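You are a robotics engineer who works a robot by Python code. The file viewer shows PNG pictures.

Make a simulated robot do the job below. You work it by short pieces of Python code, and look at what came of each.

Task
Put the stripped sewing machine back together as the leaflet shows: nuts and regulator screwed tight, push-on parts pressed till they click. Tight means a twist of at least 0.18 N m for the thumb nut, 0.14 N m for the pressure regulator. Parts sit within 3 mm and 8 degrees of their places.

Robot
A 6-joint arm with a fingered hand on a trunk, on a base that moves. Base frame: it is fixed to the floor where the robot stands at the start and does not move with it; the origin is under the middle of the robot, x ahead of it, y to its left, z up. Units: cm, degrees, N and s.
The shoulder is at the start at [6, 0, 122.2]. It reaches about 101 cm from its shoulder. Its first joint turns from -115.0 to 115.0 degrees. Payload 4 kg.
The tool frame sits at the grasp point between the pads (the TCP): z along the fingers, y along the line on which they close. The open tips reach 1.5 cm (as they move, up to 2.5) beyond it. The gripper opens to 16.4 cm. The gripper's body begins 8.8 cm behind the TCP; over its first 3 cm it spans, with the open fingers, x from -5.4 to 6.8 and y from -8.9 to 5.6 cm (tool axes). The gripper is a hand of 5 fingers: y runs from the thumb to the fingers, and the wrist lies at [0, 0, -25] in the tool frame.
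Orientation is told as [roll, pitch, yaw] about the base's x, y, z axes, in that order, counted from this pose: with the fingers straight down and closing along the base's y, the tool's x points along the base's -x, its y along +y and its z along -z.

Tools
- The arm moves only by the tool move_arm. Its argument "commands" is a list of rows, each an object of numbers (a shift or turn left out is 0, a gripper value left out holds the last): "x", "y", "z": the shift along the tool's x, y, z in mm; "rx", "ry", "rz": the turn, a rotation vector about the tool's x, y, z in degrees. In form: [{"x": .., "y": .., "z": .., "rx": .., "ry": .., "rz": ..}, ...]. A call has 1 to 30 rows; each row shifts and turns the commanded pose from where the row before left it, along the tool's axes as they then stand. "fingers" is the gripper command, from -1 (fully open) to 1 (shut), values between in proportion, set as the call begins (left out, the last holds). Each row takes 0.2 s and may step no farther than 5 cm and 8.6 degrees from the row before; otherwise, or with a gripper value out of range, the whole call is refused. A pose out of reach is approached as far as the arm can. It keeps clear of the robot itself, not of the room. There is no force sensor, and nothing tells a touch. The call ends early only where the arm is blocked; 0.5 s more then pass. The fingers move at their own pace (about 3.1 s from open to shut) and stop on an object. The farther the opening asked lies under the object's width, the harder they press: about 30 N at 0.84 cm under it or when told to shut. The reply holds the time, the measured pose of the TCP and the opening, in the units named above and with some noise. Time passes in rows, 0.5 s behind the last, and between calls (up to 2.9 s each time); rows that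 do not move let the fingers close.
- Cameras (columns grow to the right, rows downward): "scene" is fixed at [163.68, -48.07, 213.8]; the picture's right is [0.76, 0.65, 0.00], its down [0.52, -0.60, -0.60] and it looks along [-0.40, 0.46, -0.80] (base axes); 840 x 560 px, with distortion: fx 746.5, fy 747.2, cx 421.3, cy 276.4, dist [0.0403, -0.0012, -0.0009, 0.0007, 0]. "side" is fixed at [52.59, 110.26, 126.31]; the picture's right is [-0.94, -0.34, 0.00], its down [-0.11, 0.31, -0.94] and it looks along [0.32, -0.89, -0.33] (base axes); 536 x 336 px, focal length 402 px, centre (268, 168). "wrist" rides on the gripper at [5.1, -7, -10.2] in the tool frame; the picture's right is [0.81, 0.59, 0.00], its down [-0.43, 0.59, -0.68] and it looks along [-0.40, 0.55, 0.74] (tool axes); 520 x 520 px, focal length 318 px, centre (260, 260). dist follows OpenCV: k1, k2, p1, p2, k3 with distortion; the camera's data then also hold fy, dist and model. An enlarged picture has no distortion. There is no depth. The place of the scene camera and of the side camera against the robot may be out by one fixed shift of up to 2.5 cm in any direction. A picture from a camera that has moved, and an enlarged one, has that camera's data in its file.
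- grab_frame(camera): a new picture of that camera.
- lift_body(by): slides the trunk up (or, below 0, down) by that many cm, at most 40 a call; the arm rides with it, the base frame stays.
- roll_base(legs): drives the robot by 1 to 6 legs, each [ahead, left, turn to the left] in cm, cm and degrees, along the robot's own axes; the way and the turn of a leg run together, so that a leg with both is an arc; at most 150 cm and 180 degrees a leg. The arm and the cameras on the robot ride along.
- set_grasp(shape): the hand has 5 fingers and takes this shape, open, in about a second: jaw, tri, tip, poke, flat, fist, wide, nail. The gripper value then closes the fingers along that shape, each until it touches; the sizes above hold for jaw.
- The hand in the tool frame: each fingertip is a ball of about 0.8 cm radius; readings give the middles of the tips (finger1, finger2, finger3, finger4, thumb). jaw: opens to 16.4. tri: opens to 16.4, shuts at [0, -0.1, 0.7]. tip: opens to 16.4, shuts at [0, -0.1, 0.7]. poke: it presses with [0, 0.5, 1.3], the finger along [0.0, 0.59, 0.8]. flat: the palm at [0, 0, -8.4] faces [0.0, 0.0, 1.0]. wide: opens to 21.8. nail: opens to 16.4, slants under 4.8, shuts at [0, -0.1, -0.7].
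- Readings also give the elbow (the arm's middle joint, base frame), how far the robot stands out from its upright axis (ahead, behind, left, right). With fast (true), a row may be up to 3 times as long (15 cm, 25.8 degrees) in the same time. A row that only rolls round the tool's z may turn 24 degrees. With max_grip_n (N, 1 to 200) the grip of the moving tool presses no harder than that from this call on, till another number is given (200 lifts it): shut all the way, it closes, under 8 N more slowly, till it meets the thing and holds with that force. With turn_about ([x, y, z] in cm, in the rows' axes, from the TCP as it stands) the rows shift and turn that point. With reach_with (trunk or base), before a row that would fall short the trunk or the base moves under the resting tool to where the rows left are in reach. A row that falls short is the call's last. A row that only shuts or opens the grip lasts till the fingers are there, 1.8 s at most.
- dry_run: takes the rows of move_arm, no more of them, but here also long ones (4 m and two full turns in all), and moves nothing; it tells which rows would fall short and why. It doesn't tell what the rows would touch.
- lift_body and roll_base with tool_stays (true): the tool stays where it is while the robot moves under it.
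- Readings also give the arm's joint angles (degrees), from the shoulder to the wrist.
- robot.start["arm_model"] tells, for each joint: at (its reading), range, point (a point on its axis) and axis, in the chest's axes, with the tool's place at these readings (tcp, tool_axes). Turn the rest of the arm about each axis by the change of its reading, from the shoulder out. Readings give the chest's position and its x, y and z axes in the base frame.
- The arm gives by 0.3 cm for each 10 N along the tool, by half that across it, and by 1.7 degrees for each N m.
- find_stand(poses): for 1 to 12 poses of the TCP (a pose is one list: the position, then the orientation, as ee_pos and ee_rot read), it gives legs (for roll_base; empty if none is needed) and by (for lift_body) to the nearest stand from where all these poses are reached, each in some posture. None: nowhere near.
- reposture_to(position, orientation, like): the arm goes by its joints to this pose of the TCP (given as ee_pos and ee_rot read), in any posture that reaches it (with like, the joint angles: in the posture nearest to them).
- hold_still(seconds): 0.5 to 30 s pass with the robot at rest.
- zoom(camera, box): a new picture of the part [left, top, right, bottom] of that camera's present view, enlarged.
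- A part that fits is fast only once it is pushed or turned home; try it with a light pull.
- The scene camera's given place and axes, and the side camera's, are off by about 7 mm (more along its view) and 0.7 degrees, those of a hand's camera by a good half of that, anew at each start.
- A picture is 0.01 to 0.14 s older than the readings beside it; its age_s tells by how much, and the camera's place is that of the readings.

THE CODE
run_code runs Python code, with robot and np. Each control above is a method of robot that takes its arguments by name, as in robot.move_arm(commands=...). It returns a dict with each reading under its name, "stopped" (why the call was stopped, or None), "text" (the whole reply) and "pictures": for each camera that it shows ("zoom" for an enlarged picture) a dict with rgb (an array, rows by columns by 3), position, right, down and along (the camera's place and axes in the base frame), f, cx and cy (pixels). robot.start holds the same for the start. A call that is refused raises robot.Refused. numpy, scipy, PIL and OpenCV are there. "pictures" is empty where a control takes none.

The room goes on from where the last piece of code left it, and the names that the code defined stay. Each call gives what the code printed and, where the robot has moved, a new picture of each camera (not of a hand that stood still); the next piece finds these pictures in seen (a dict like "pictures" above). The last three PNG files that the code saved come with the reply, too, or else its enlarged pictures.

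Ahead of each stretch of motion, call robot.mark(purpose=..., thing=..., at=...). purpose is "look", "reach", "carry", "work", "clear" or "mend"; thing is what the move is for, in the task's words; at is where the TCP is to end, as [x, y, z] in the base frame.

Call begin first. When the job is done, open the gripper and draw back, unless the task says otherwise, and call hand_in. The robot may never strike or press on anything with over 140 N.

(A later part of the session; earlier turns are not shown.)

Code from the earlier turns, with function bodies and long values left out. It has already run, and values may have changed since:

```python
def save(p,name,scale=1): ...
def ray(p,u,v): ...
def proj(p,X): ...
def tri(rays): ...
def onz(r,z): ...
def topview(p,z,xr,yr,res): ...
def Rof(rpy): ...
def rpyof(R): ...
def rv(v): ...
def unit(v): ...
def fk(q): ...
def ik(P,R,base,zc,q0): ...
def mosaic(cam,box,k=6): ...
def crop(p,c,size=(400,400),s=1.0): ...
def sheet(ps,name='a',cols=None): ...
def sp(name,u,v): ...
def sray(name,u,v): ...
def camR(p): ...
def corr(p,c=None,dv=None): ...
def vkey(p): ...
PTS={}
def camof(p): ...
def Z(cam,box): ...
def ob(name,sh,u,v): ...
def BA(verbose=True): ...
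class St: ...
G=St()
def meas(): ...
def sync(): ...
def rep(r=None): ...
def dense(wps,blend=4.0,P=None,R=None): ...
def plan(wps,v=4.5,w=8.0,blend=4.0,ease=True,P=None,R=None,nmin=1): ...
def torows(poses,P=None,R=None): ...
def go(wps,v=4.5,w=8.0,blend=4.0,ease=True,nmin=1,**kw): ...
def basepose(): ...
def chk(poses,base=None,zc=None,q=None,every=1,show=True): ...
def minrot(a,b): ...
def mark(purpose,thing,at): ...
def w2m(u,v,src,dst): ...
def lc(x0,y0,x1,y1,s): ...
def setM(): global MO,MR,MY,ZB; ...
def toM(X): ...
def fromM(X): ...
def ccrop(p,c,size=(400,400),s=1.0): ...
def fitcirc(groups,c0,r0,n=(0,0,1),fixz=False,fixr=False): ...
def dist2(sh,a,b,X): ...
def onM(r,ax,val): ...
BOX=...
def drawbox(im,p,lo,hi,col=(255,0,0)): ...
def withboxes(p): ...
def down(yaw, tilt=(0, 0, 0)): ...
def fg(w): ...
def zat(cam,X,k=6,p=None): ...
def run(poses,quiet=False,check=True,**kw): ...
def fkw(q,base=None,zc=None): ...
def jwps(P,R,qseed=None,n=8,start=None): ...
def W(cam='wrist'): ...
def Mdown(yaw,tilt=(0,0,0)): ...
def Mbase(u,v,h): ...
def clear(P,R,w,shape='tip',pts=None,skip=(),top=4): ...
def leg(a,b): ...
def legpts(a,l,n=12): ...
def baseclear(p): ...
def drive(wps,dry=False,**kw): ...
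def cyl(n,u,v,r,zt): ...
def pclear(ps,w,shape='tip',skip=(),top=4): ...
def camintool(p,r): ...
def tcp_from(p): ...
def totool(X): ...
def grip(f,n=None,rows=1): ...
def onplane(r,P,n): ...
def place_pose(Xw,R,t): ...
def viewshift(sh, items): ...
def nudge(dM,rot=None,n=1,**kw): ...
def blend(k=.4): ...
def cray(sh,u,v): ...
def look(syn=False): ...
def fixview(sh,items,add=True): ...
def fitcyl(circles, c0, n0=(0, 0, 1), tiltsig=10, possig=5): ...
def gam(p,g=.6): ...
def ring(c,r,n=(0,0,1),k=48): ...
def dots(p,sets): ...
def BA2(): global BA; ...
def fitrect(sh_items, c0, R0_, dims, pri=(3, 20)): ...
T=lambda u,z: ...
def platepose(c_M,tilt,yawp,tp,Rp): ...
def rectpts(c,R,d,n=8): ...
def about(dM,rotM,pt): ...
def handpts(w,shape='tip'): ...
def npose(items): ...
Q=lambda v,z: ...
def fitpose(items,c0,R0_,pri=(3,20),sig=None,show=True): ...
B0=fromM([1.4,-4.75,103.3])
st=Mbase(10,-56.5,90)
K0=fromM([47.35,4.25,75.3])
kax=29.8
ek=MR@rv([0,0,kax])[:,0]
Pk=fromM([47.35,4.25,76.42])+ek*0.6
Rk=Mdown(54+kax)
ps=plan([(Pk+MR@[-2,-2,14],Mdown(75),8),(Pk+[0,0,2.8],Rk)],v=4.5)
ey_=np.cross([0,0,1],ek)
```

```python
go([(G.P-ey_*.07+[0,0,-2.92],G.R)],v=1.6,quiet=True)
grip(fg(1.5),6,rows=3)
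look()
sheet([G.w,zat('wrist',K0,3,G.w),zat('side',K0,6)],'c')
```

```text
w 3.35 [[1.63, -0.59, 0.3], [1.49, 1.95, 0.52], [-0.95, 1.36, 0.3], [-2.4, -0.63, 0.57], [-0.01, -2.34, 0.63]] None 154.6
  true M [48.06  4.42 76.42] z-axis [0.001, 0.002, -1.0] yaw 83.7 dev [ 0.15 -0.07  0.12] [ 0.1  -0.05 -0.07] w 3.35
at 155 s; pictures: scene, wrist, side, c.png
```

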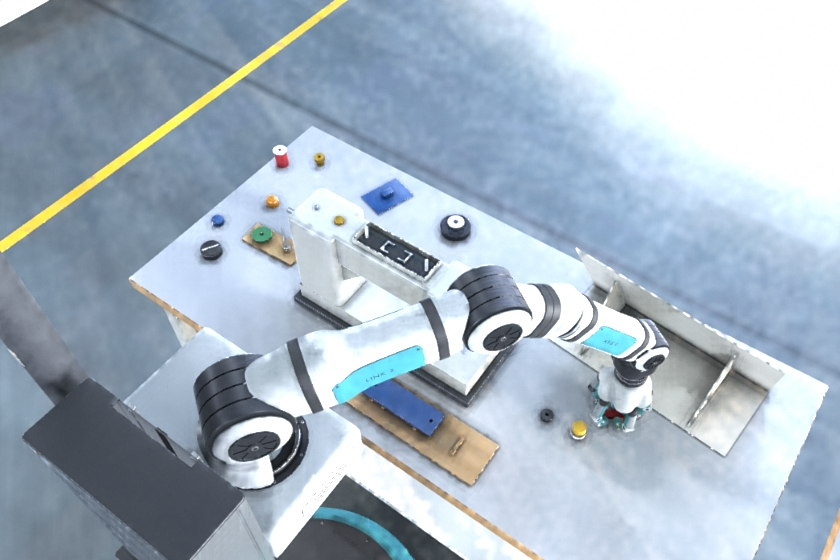

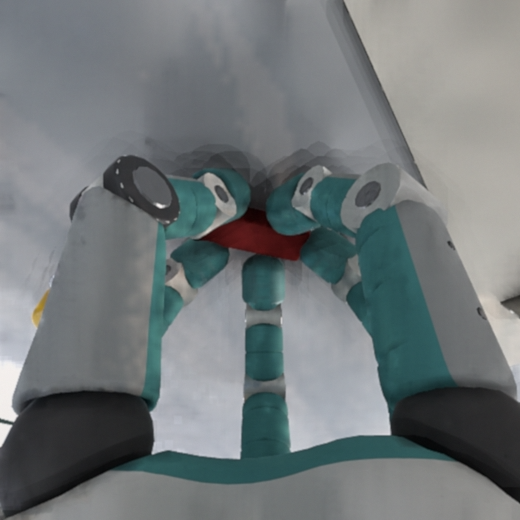

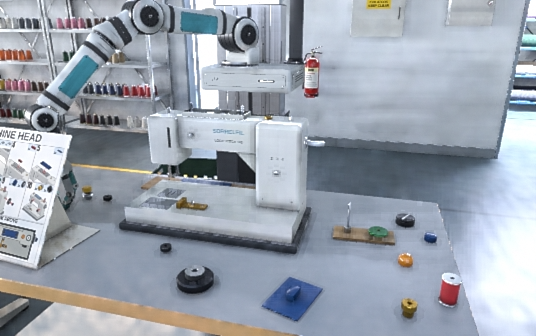

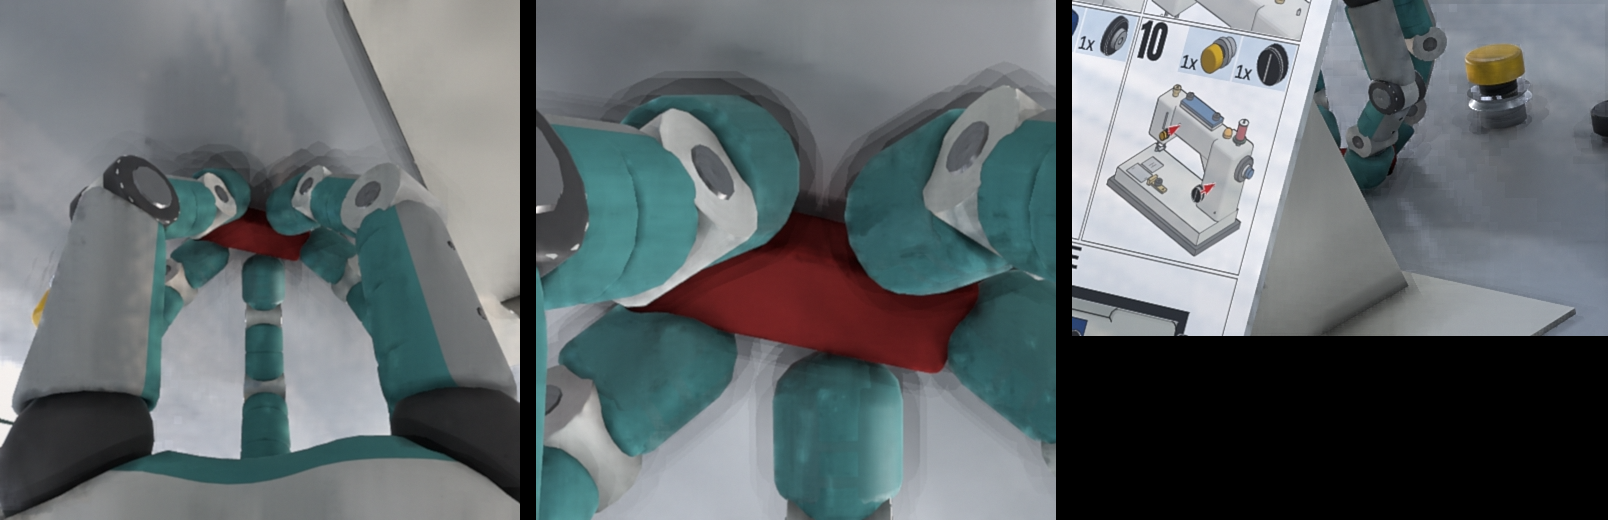

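```python
mark('carry','felt wick',fromM([2.06,-4.79,105]))
go([(G.P+[0,0,3.5],G.R)],v=1.2,quiet=True);look();print(G.r['fingertips'])
sheet([zat('wrist',G.aP+[0,0,-1],3,G.w),zat('side',G.aP+[0,0,-1.5],6),zat('scene',G.aP+[0,0,-1.5],6)],'c')
```

```text
true M [47.99  4.33 79.65] z-axis [0.0, -0.003, -1.0] yaw 83.8 dev [ 0.08 -0.16 -0.15] [-0.17 -0.02  0.02] w 3.39
[[1.88, -0.61, 0.47], [1.41, 2.04, 0.67], [-1.1, 1.56, 0.39], [-2.5, -0.74, 0.69], [0.04, -2.32, 0.59]]
at 156 s; pictures: scene, wrist, side
```

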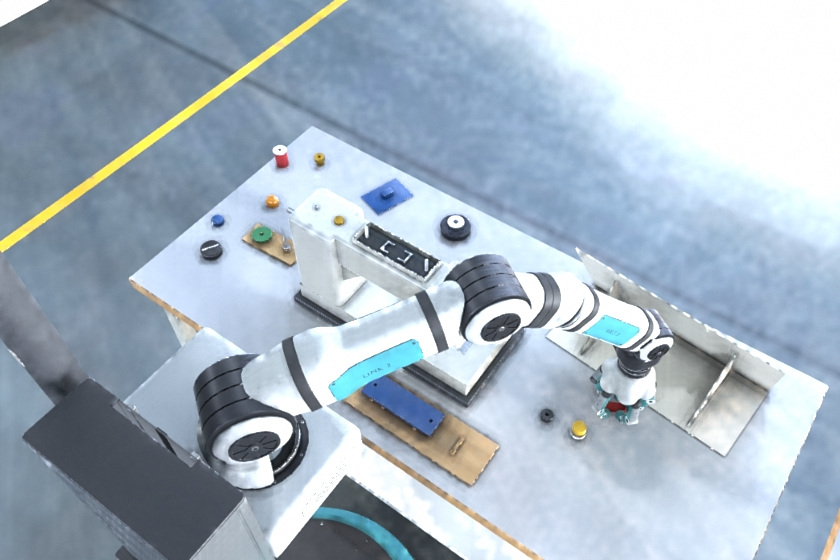

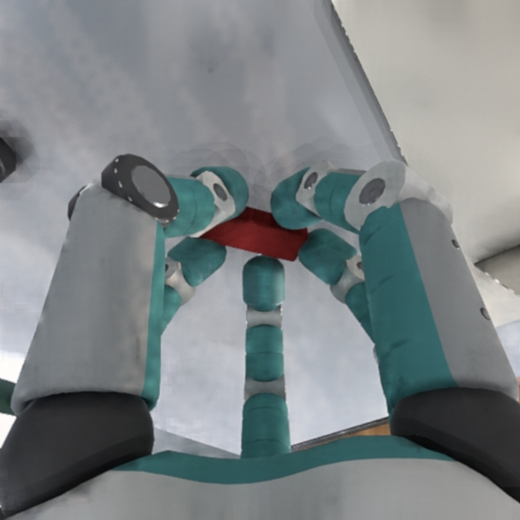

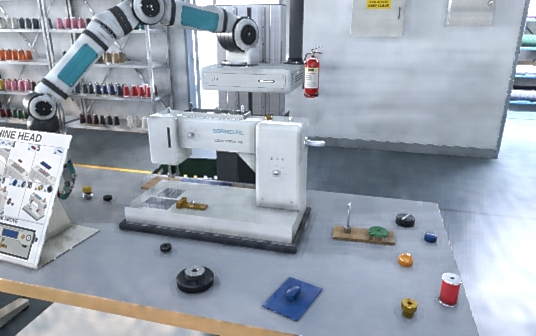

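```python
BOX.pop('studs');BOX['studL']=([8.13,-5.1,103],[8.73,-4.5,105.87]);BOX['studR']=([-5.87,-5.1,103],[-5.27,-4.5,105.87])
Ph=fromM([2.06,-4.79,106.5]);Rh=Mdown(54)
ps=plan([(fromM([42,0,103]),Mdown(72),10),(fromM([26,-4,111.5]),Mdown(62),7),(fromM([3,-4.8,111]),Rh,3),(Ph,Rh)],v=4.0)
pclear(ps,3.3,'jaw',top=6)
run(ps);look();print(G.r['fingertips'])
sheet([zat('wrist',G.aP+[0,0,-2],2.6,G.w),zat('side',G.aP+[0,0,-1.8],6),zat('scene',G.aP+[0,0,-2.5],6)],'c',2)
```

```text
19 rows, ikerr 0.00 q end [-11.  16.   0. 115.  -0.  49. 137.] min [-11.  11.   0.  67.  -0.  46.  64.] max [ 34.  67.   0. 115.  -0.  56. 137.] [(0.17, 'leaflet', 'cam', 0), (0.92, 'tray', 'f1', 18), (0.92, 'tray', 'f2', 18), (0.92, 'tray', 'f3', 18), (0.92, 'tray', 'f4', 18), (0.92, 'tray', 'thumb', 18)]
t 160.8 pos [101.7   17.16 106.5 ] rot [0.0, 0.1, -120.7] w 3.37 err [-0.04 -0.07  0.  ] [ 0.09 -0.05  0.1 ] q [-10.6, 15.7, 0.0, 115.0, -0.2, 49.3, 136.8] stop None
  true M [  1.93  -4.9  106.43] z-axis [0.004, 0.002, -1.0] yaw 54.2 dev [-0.13 -0.11 -0.07] [ 0.1  -0.21  0.19] w 3.37
[[1.73, -0.5, 0.27], [1.38, 1.89, 0.58], [-1.01, 1.36, 0.25], [-2.4, -0.75, 0.62], [0.04, -2.32, 0.59]]
at 161 s; pictures: scene, wrist, side, c.png
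```

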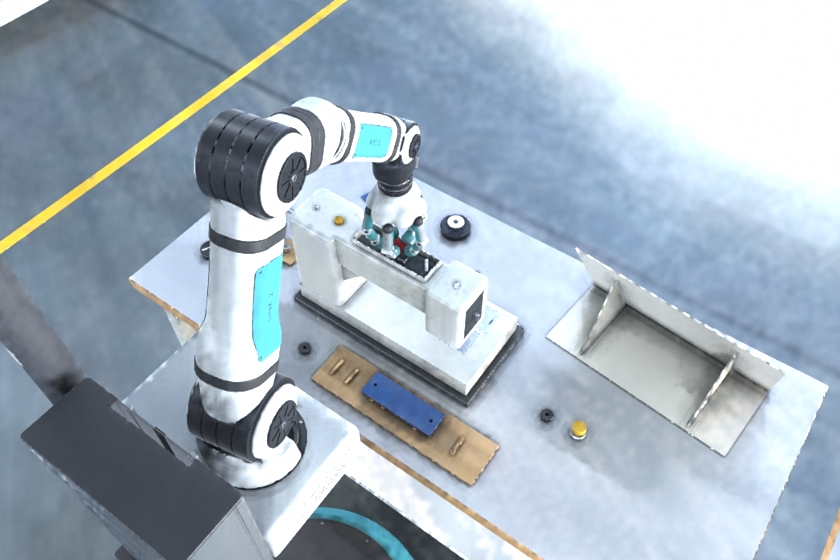

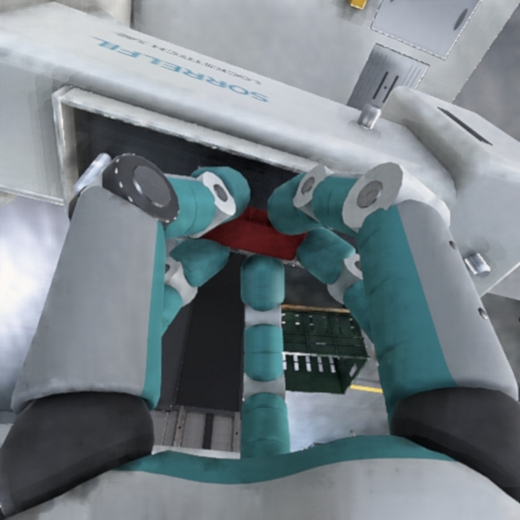

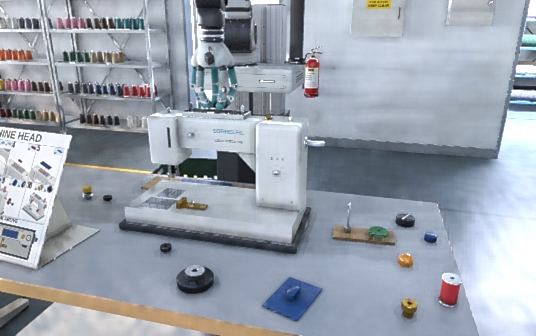

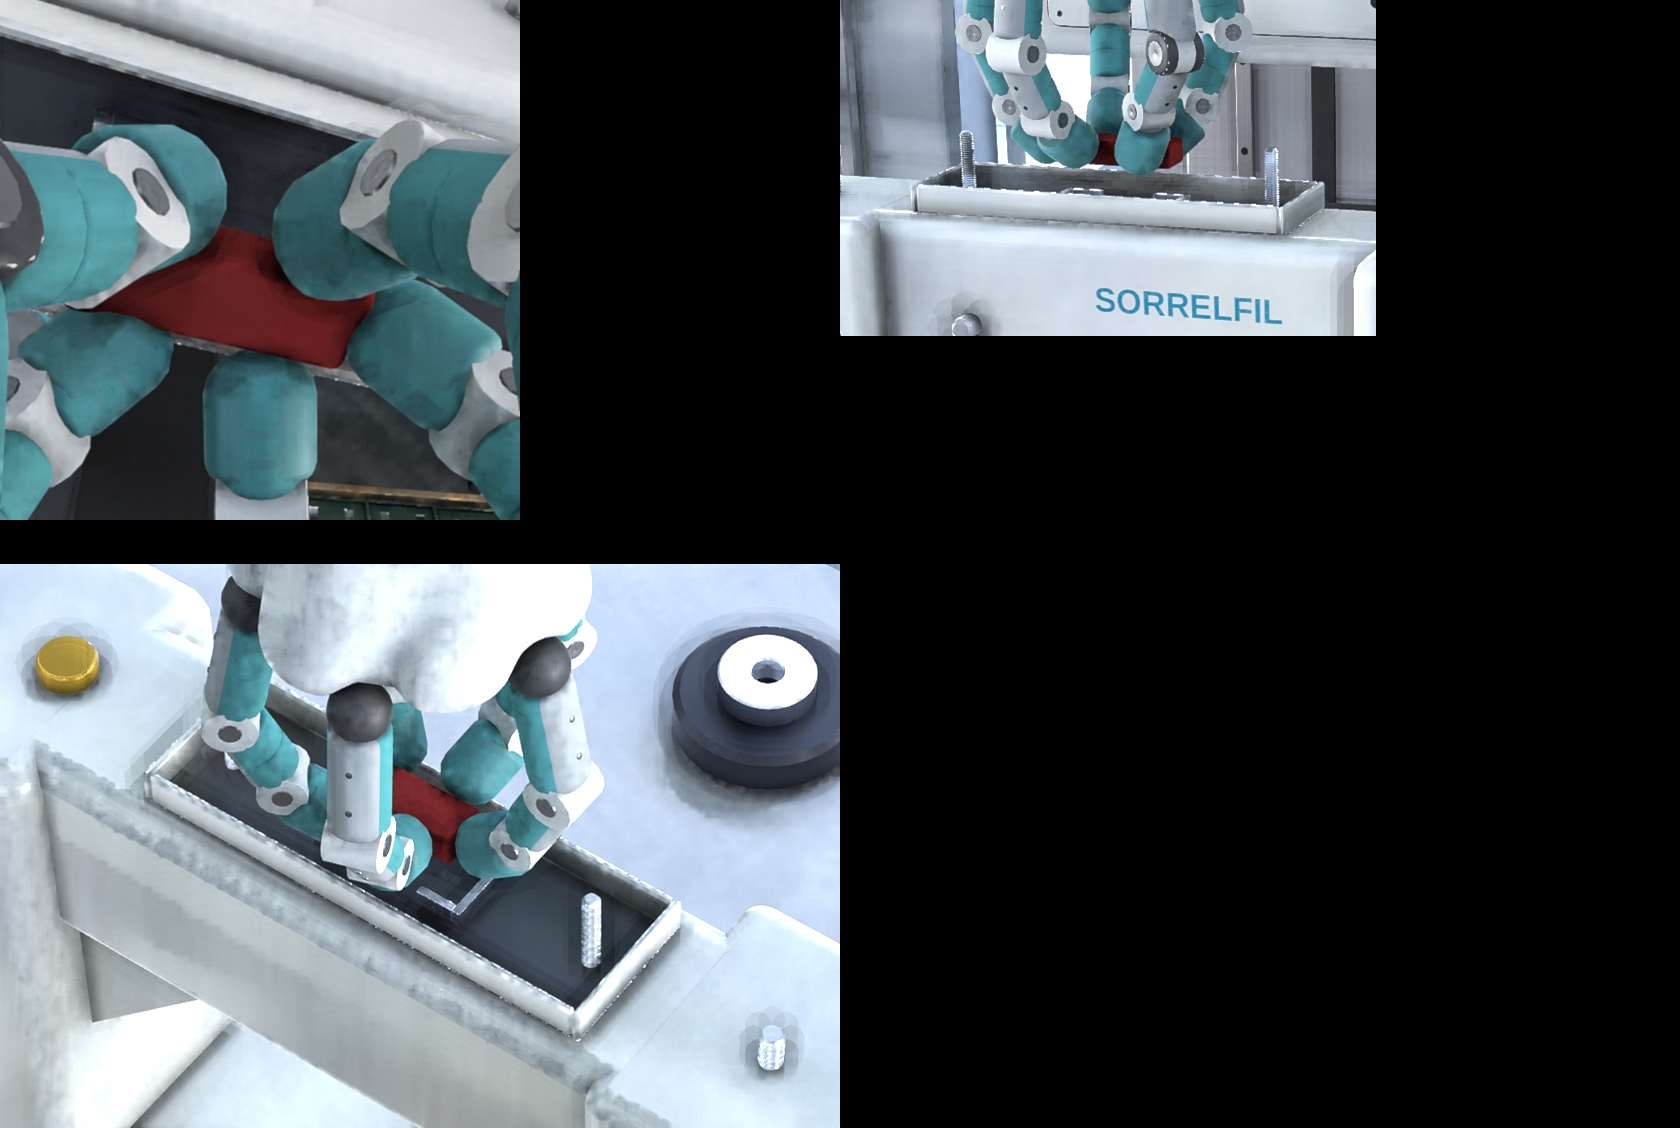

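```python
zw=zat('wrist',G.aP+[0,0,-1.3],3.6,G.w);z1=zat('wrist',PTS['rimFR']+MR@[1,-1,0],4,G.w);z2=zat('wrist',PTS['studReg'],6,G.w)
sheet([gam(zw,.7),z1,z2],'b');G.zTens=zat('wrist',fromM([6.96,-.4,98.3]),6,G.w)
zs=zat('side',G.aP+[0,0,-1.8],6);zc=zat('scene',G.aP+[0,0,-2.5],6)
sheet([crop(zs,G.aP+MR@[-.6,0,-2],(760,520),4),crop(zc,G.aP+MR@[0,0,-2],(760,520),3)],'a')
```

```text
at 161 s; pictures: b.png, a.png
```

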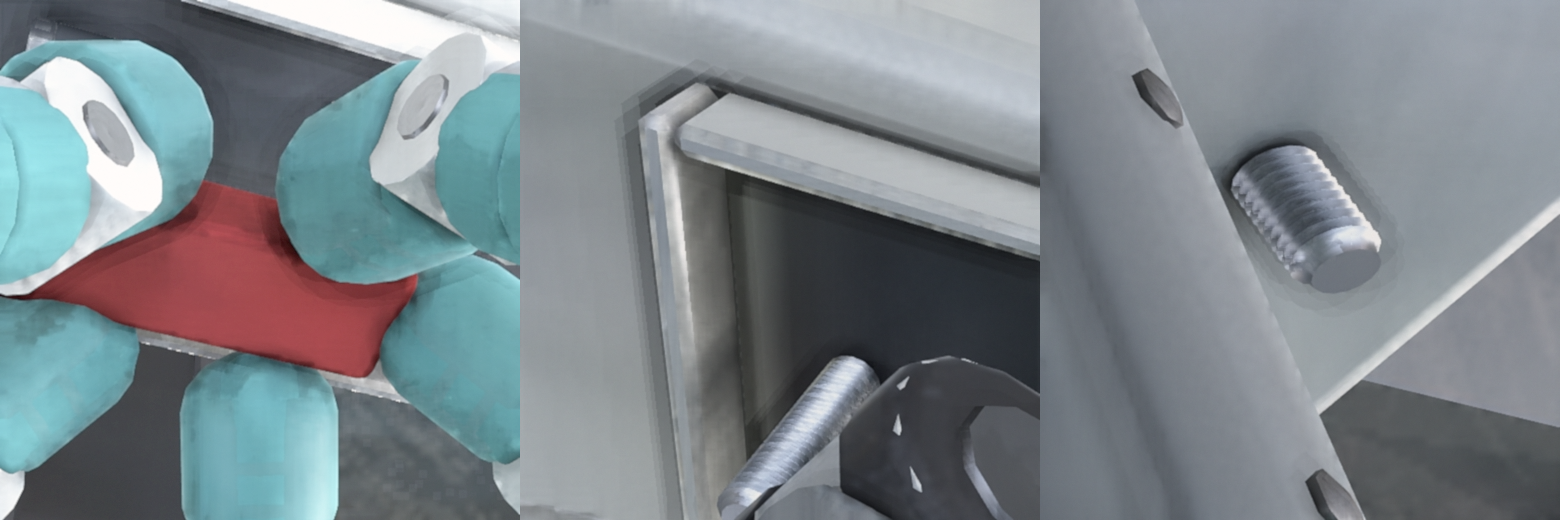

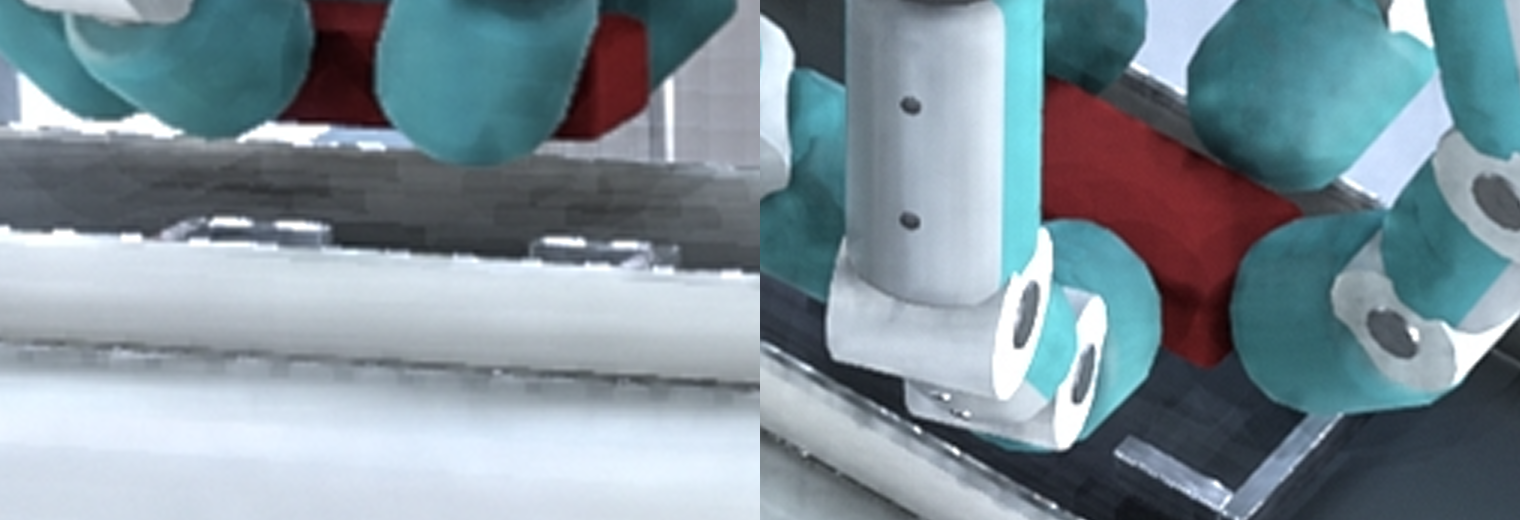

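```python
fixview('b',[('rimFR',(640,121)),('studReg',(1346,270)),('studR',(736,503)),(PTS['brFR'],(30,30))],add=False)
a_,b_,c_=2.38,.82,.46
it=[('b',(135,328),(0,-b_,c_),(1,0,0)),('b',(340,373),(0,-b_,c_),(1,0,0)),('b',(370,377),(a_,-b_,c_)),('b',(417,278),(a_,b_,c_)),('b',(205,181),(0,b_,-c_),(1,0,0)),('b',(275,198),(0,b_,-c_),(1,0,0)),
('a',(1050,76),(0,b_,c_),(1,0,0)),('a',(1290,205),(0,b_,c_),(1,0,0)),('a',(1208,367),(a_,-b_,-c_)),('a',(1303,213),(a_,b_,c_)),
('a',(290,120),(0,b_,-c_-.03),(1,0,0)),('a',(597,141),(-a_,b_,-c_-.03)),('a',(647,60),(-a_,-b_,0),(0,0,1))]
c,Rr=fitpose(it,G.aP+MR@[-.6,0,-1.2],MR,pri=(3,3))
c2,Rr2=fitpose(it[:6],c,MR,pri=([3,3,.02],1))
print('scene bracket',toM(onz(cray('a',1237,523),103.32)),toM(onz(cray('a',1114,453),103.32)),toM(onz(cray('a',1128,436),103.32)),toM(onz(cray('a',1226,490),103.32)))
print('side bracket',onM(cray('a',680,250),1,-6.03),onM(cray('a',332,225),1,-5.78),onM(cray('a',532,240),1,-5.78))
```

```text
view shift M [ 0.08  0.03 -0.09] res 0.065
  tcp [  2.01  -4.87 106.34] dev [-0.05 -0.08 -0.16]
  pose M [  1.23  -4.85 105.45] rot M [-2.61  0.19  1.03] res 0.063
  pose M [  1.3   -4.82 105.46] rot M [-0.82 -0.08  0.99] res 0.030
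Traceback (most recent call last):
  File "code139", line 8, in <module>
    print('scene bracket',toM(onz(cray('a',1237,523),103.32)),toM(onz(cray('a',1114,453),103.32)),toM(onz(cray('a',1128,436),103.32)),toM(onz(cray('a',1226,490),103.32)))
                                  ~~~~^^^^^^^^^^^^^^
  File "code55", line 4, in cray
    p,uu,vv=sp(sh,u,v);o,d=ray(p if p.get('corr') else corr(p),uu,vv)
            ~~^^^^^^^^
  File "code8", line 19, in sp
    ps,cols,w,h=SH[name];i=int(v//h)*cols+int(u//w);return ps[i],u%w,v%h
                                                           ~~^^^
IndexError: list index out of range
at 161 s; pictures: none, as the robot has not moved
```

```python
print('scene bracket',toM(onz(cray('a',1114,453),103.32)),toM(onz(cray('a',1128,436),103.32)),toM(onz(cray('a',1226,490),103.32)))
print('side bracket',onM(cray('a',680,250),1,-6.03),onM(cray('a',332,225),1,-5.78),onM(cray('a',532,240),1,-5.78))
print('wick end side',onM(cray('a',647,60),1,-5.65),onM(cray('a',597,141),1,-4.0))
print('wick end scene',toM(onz(cray('a',1208,367),105.0)),toM(onz(cray('a',1303,213),105.92)))
print('wick end wrist',toM(onz(cray('b',370,377),105.92)),toM(onz(cray('b',417,278),105.92)),toM(onz(cray('b',135,328),105.92)))
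```

```text
scene bracket [  2.62  -6.07 103.32] [  2.6   -5.8  103.32] [  3.86  -5.79 103.32]
side bracket [ -1.4   -6.03 103.37] [  2.55  -5.78 103.47] [  0.22  -5.78 103.44]
wick end side [ -1.23  -5.65 105.51] [ -1.25  -4.   104.94]
wick end scene [  3.58  -5.66 105.  ] [  3.62  -4.03 105.92]
wick end wrist [  3.72  -5.59 105.92] [  3.65  -3.94 105.92] [  0.66  -5.69 105.92]
at 161 s; pictures: none, as the robot has not moved
```

```python
P1,R1=about([0.21,0.04,0],[0,0,-1.0],c)
run([(P1+[0,0,-.3],R1),(P1+[0,0,-.8],R1),(P1+[0,0,-1.2],R1),(P1+[0,0,-1.45],R1)],quiet=True)
look();print(G.r['fingertips'])
zw=zat('wrist',G.aP+[0,0,-1.3],3.6,G.w);z1=zat('wrist',PTS['rimFR']+MR@[1,-1,0],4,G.w);z2=zat('wrist',PTS['studReg'],6,G.w)
sheet([gam(zw,.7),z1,z2],'b')
zs=zat('side',G.aP+[0,0,-1.3],6);zc=zat('scene',G.aP+[0,0,-1.5],6)
sheet([crop(zs,G.aP+MR@[-.6,0,-1],(760,520),4),crop(zc,G.aP+MR@[0,0,-1.2],(760,520),3)],'a')
```

```text
true M [  2.23  -4.9  105.09] z-axis [0.005, -0.001, -1.0] yaw 53.1 dev [-0.04 -0.14  0.04] [-0.03 -0.29  0.12] w 3.38
[[1.73, -0.5, 0.27], [1.38, 1.89, 0.58], [-1.01, 1.36, 0.25], [-2.4, -0.75, 0.62], [0.04, -2.32, 0.59]]
at 162 s; pictures: scene, wrist, side, b.png, a.png
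```

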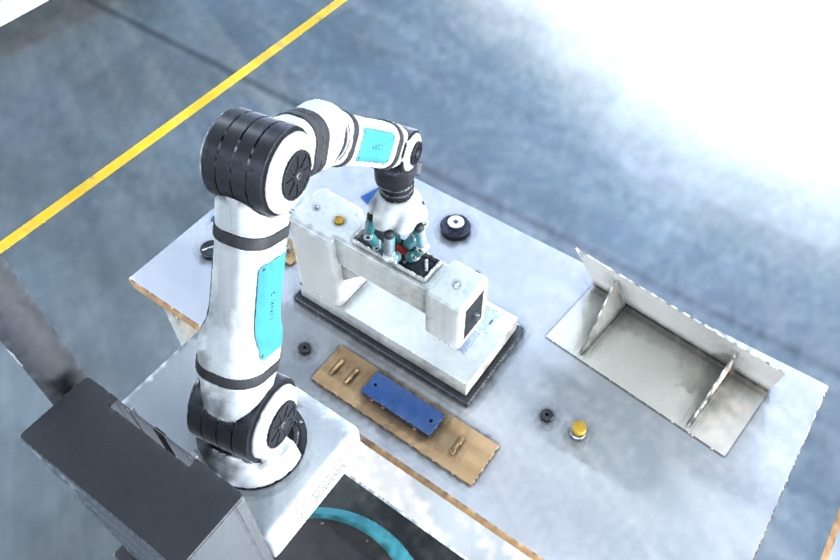

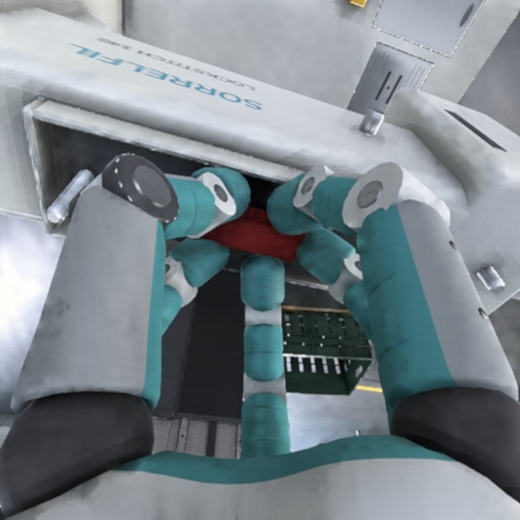

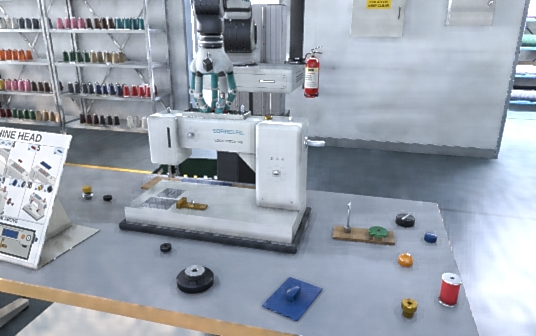

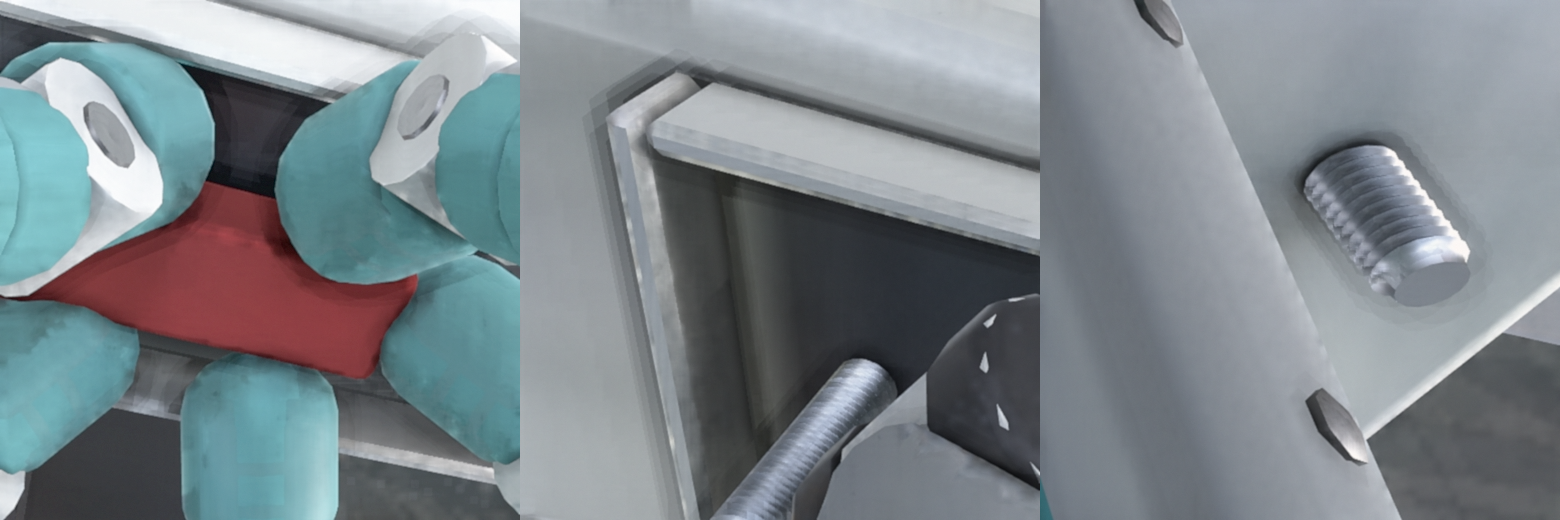

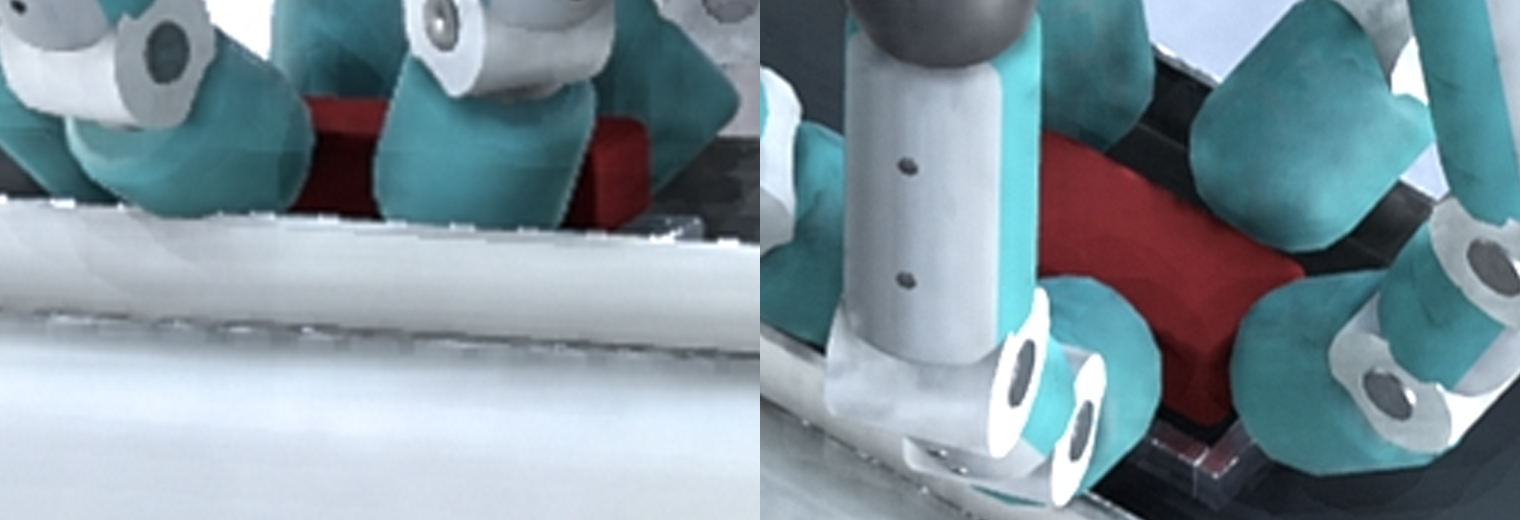

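```python
print(toM(onz(cray('a',1208,424),103.62)),toM(onz(cray('a',1203,450),103.32)),toM(onz(cray('a',1213,478),103.32)))
nudge([0,0.04,-.32],n=2);look();print(G.r['fingertips'])
zs=zat('side',G.aP+[0,0,-1.3],6);zc=zat('scene',G.aP+[0,0,-1.5],6)
sheet([crop(zs,G.aP+MR@[-.6,0,-1],(760,520),4),crop(zc,G.aP+MR@[0,0,-1.2],(760,520),3)],'a')
```

```text
[  3.9   -5.72 103.62] [  3.91  -5.84 103.32] [  4.22  -6.08 103.32]
  true M [  2.2   -4.73 104.96] z-axis [-0.001, 0.004, -1.0] yaw 53.1 dev [-0.07 -0.01  0.23] [0.2  0.06 0.11] w 3.42
[[1.73, -0.5, 0.27], [1.38, 1.89, 0.58], [-1.01, 1.36, 0.25], [-2.4, -0.75, 0.62], [0.01, -2.32, 0.6]]
at 162 s; pictures: scene, wrist, side, a.png
```

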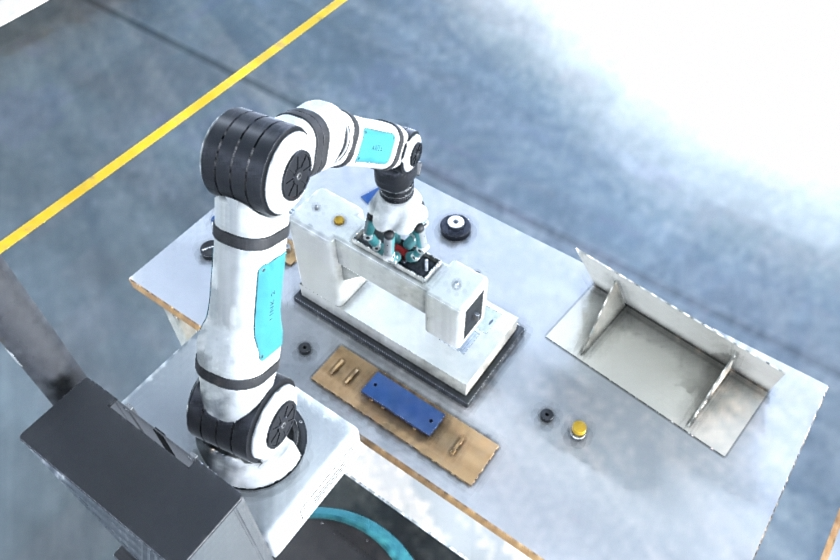

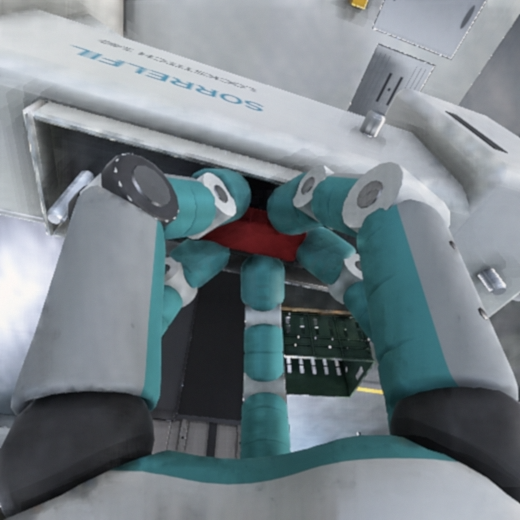

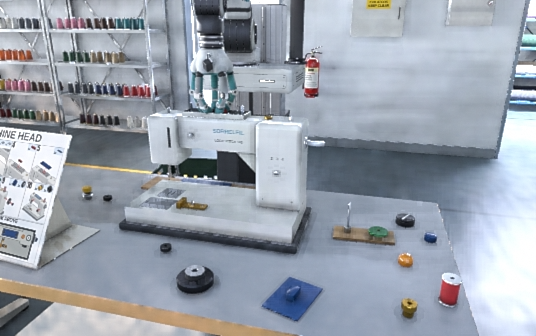

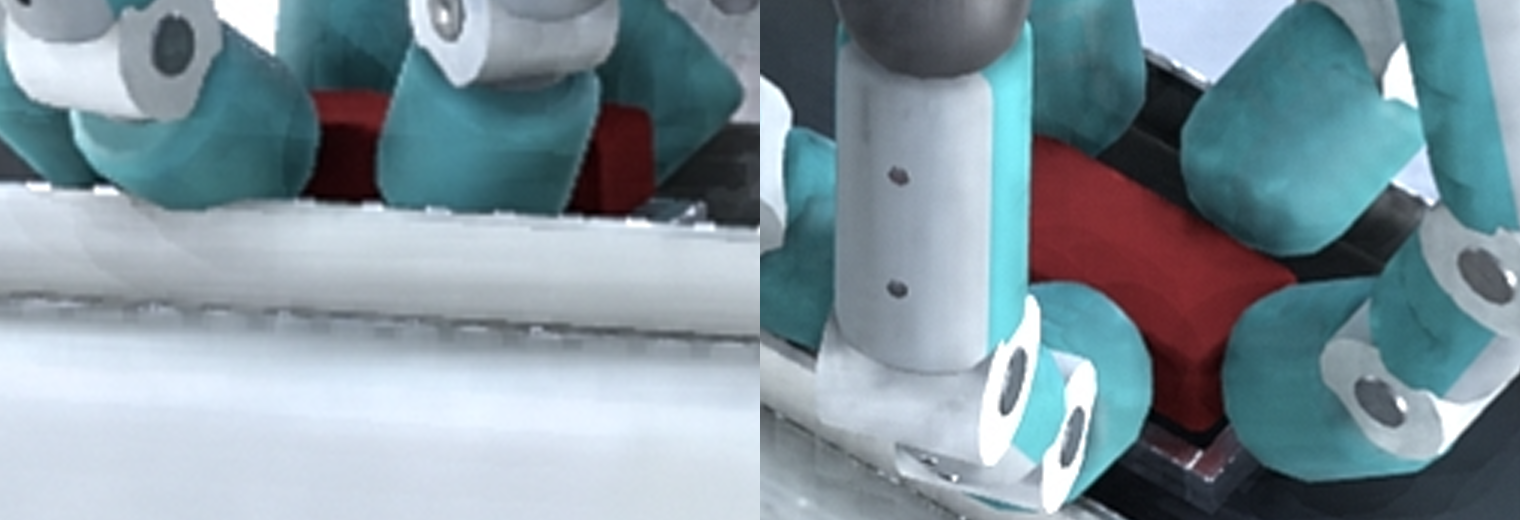

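```python
mark('clear','felt wick',G.P+[0,0,4])
P1,R1=G.P+MR@[0,-.04,.15],G.R
run([(P1,R1),(P1+[0,0,.05],R1),(P1+[0,0,.4],R1),(P1+[0,0,1.3],R1),(P1+[0,0,2.8],R1),(P1+[0,0,4],R1)],quiet=True,fingers=fg(4.4))
look();print(G.r['fingertips'])
zs=zat('side',B0,6);zc=zat('scene',B0,6)
sheet([crop(zs,B0,(600,520),3),crop(zc,B0,(600,520),2.5),zat('wrist',B0,3,G.w)],'a')
```

```text
true M [  2.16  -4.62 108.77] z-axis [0.005, -0.0, -1.0] yaw 53.1 dev [-0.11  0.14 -0.11] [-0.   -0.26  0.11] w 4.3
[[2.71, -0.91, 0.65], [1.72, 2.36, 0.71], [-1.72, 2.28, 0.65], [-2.88, -0.94, 0.7], [-0.06, -3.04, 0.65]]
at 164 s; pictures: scene, wrist, side, a.png
```

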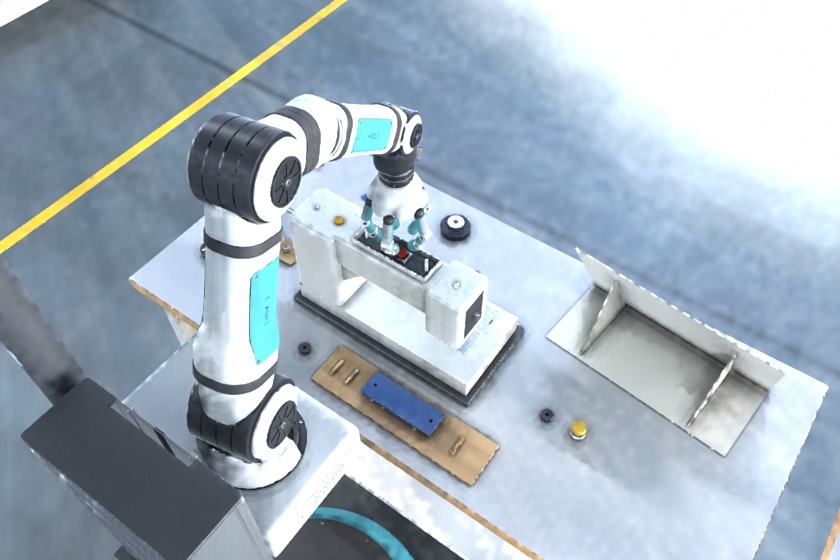

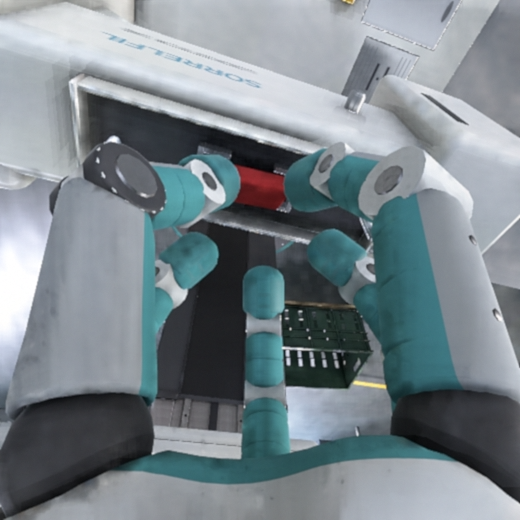

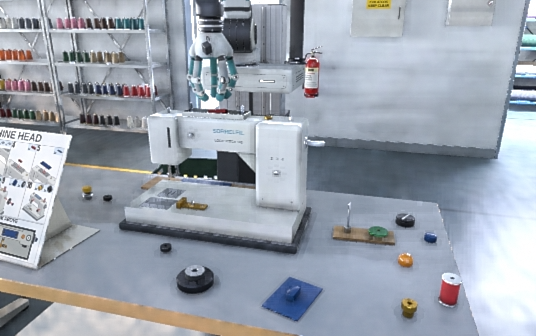

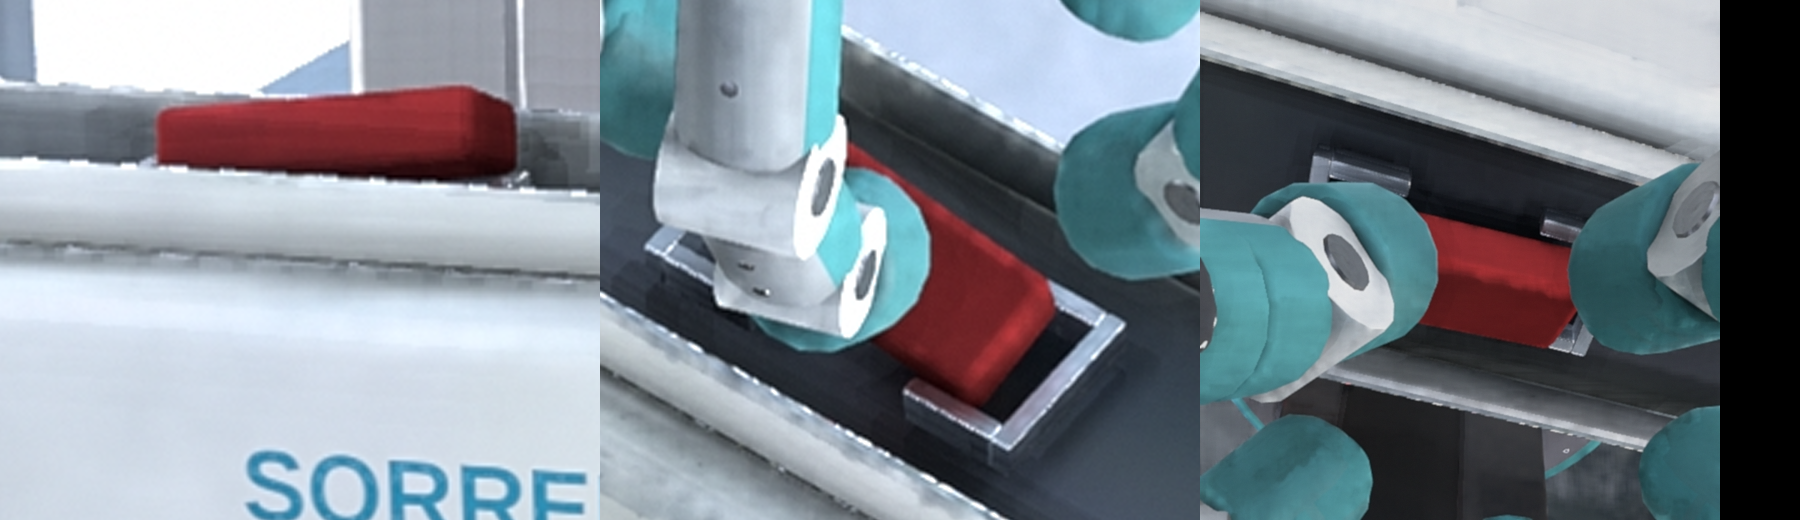

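```python
print('end',onM(cray('a',516,140),1,-5.65),onM(cray('a',474,87),1,-4.0),onM(cray('a',158,112),1,-4.0),'scene',toM(onz(cray('a',978,406),102.9)),toM(onz(cray('a',1053,290),103.85)))
Rt=Mdown(90);zt=105.15
P0=fromM([6.1,-4.79,zt]);P1=fromM([7.25,-4.79,zt])
ps=plan([(P0+[0,0,3],Rt,1.5),(P0,Rt)],v=2.5)
pclear(ps+[(P1,Rt)],16.4,'tip',top=6,skip=('tray',))
```

```text
end [ -1.34  -5.65 103.95] [ -1.35  -4.   105.03] [  3.49  -4.   104.41] scene [  3.32  -5.44 102.9 ] [  3.45  -4.   103.85]
8 rows, ikerr 0.00 q end [ -4.  17.   0. 116.  -0.  47.  94.] min [-10.  14.   0. 114.  -0.  47.  94.] max [ -4.  17.   0. 116.  -0.  52. 132.] [(0.57, 'head', 'f2', 6), (0.57, 'head', 'f3', 6), (0.62, 'arm', 'thumb', 6), (1.39, 'studR', 'thumb', 5), (2.41, 'arm', 'f2', 6), (2.49, 'arm', 'f3', 6)]
at 164 s; pictures: none, as the robot has not moved
```

```python
mark('mend','felt wick',P1)
G.r=robot.set_grasp(shape='tip')
run(ps,quiet=True);look();print(G.r['fingertips'])
zs=zat('side',B0,6);zc=zat('scene',B0,6)
sheet([crop(zs,B0+MR@[-1,0,.5],(760,520),3),crop(zc,B0,(600,520),2.2)],'a')
```

```text
true M [  6.01  -4.74 105.09] z-axis [0.002, 0.004, -1.0] yaw 90.0 dev [-0.09  0.05 -0.06] [ 0.21 -0.1   0.03] w 16.36
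[[11.13, -3.61, -1.06], [5.32, 7.28, 0.66], [-5.34, 7.16, 0.71], [-11.27, -3.71, -1.1], [0.03, -9.0, 0.66]]
at 167 s; pictures: scene, wrist, side, a.png
```

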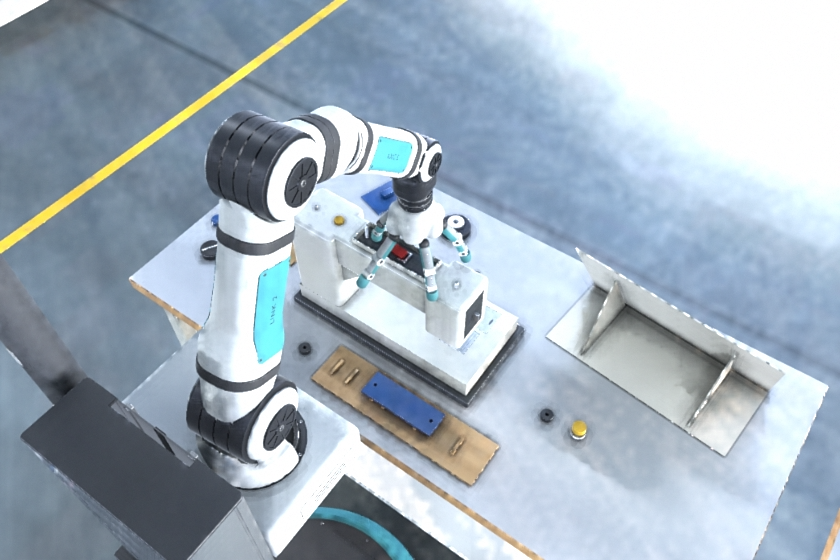

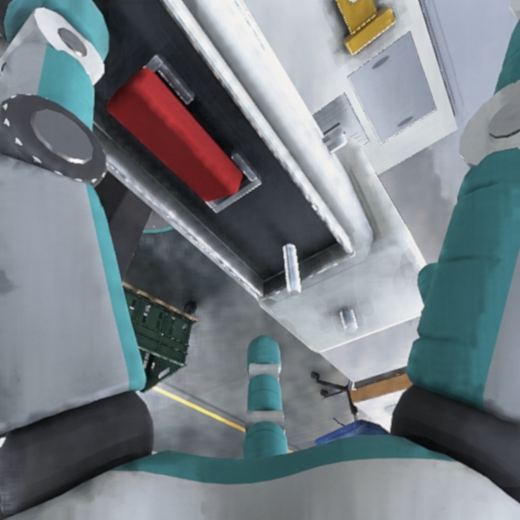

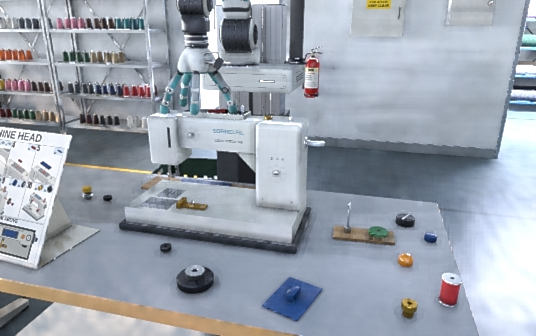

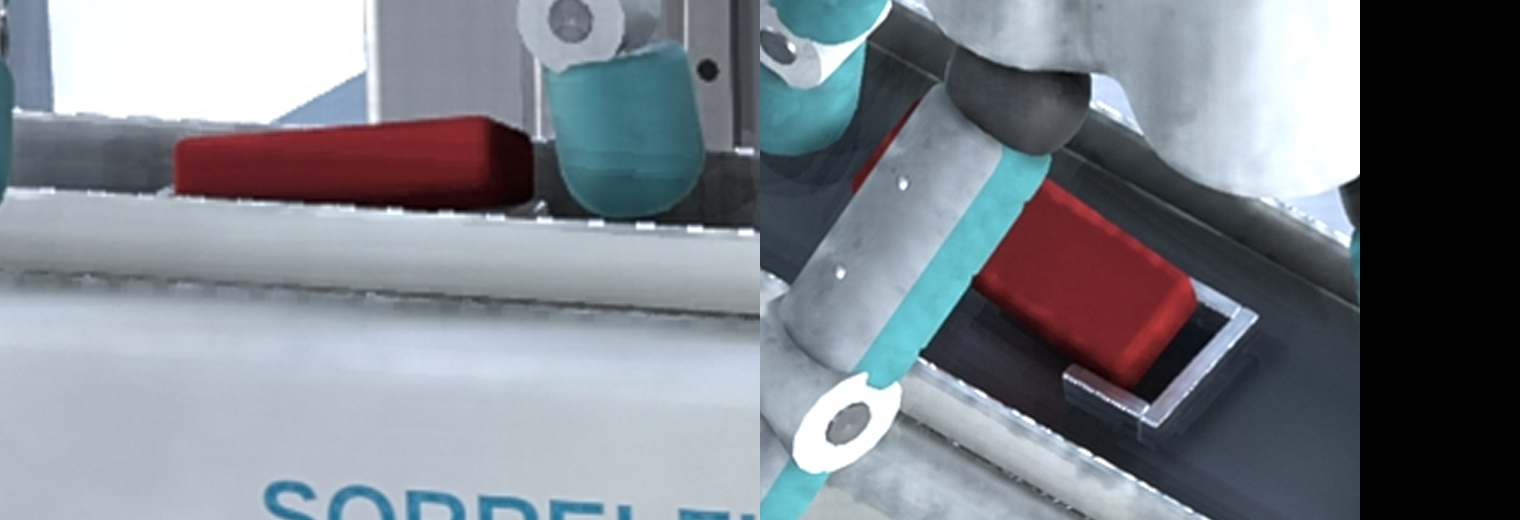

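```python
zw=zat('wrist',B0+[0,0,.3],2.6,G.w);z2=zat('wrist',fromM([11,-4.8,104]),3,G.w)
sheet([crop(zw,B0+[0,0,.3],(800,800),1.5),z2],'b')
```

```text
at 167 s; pictures: b.png
```

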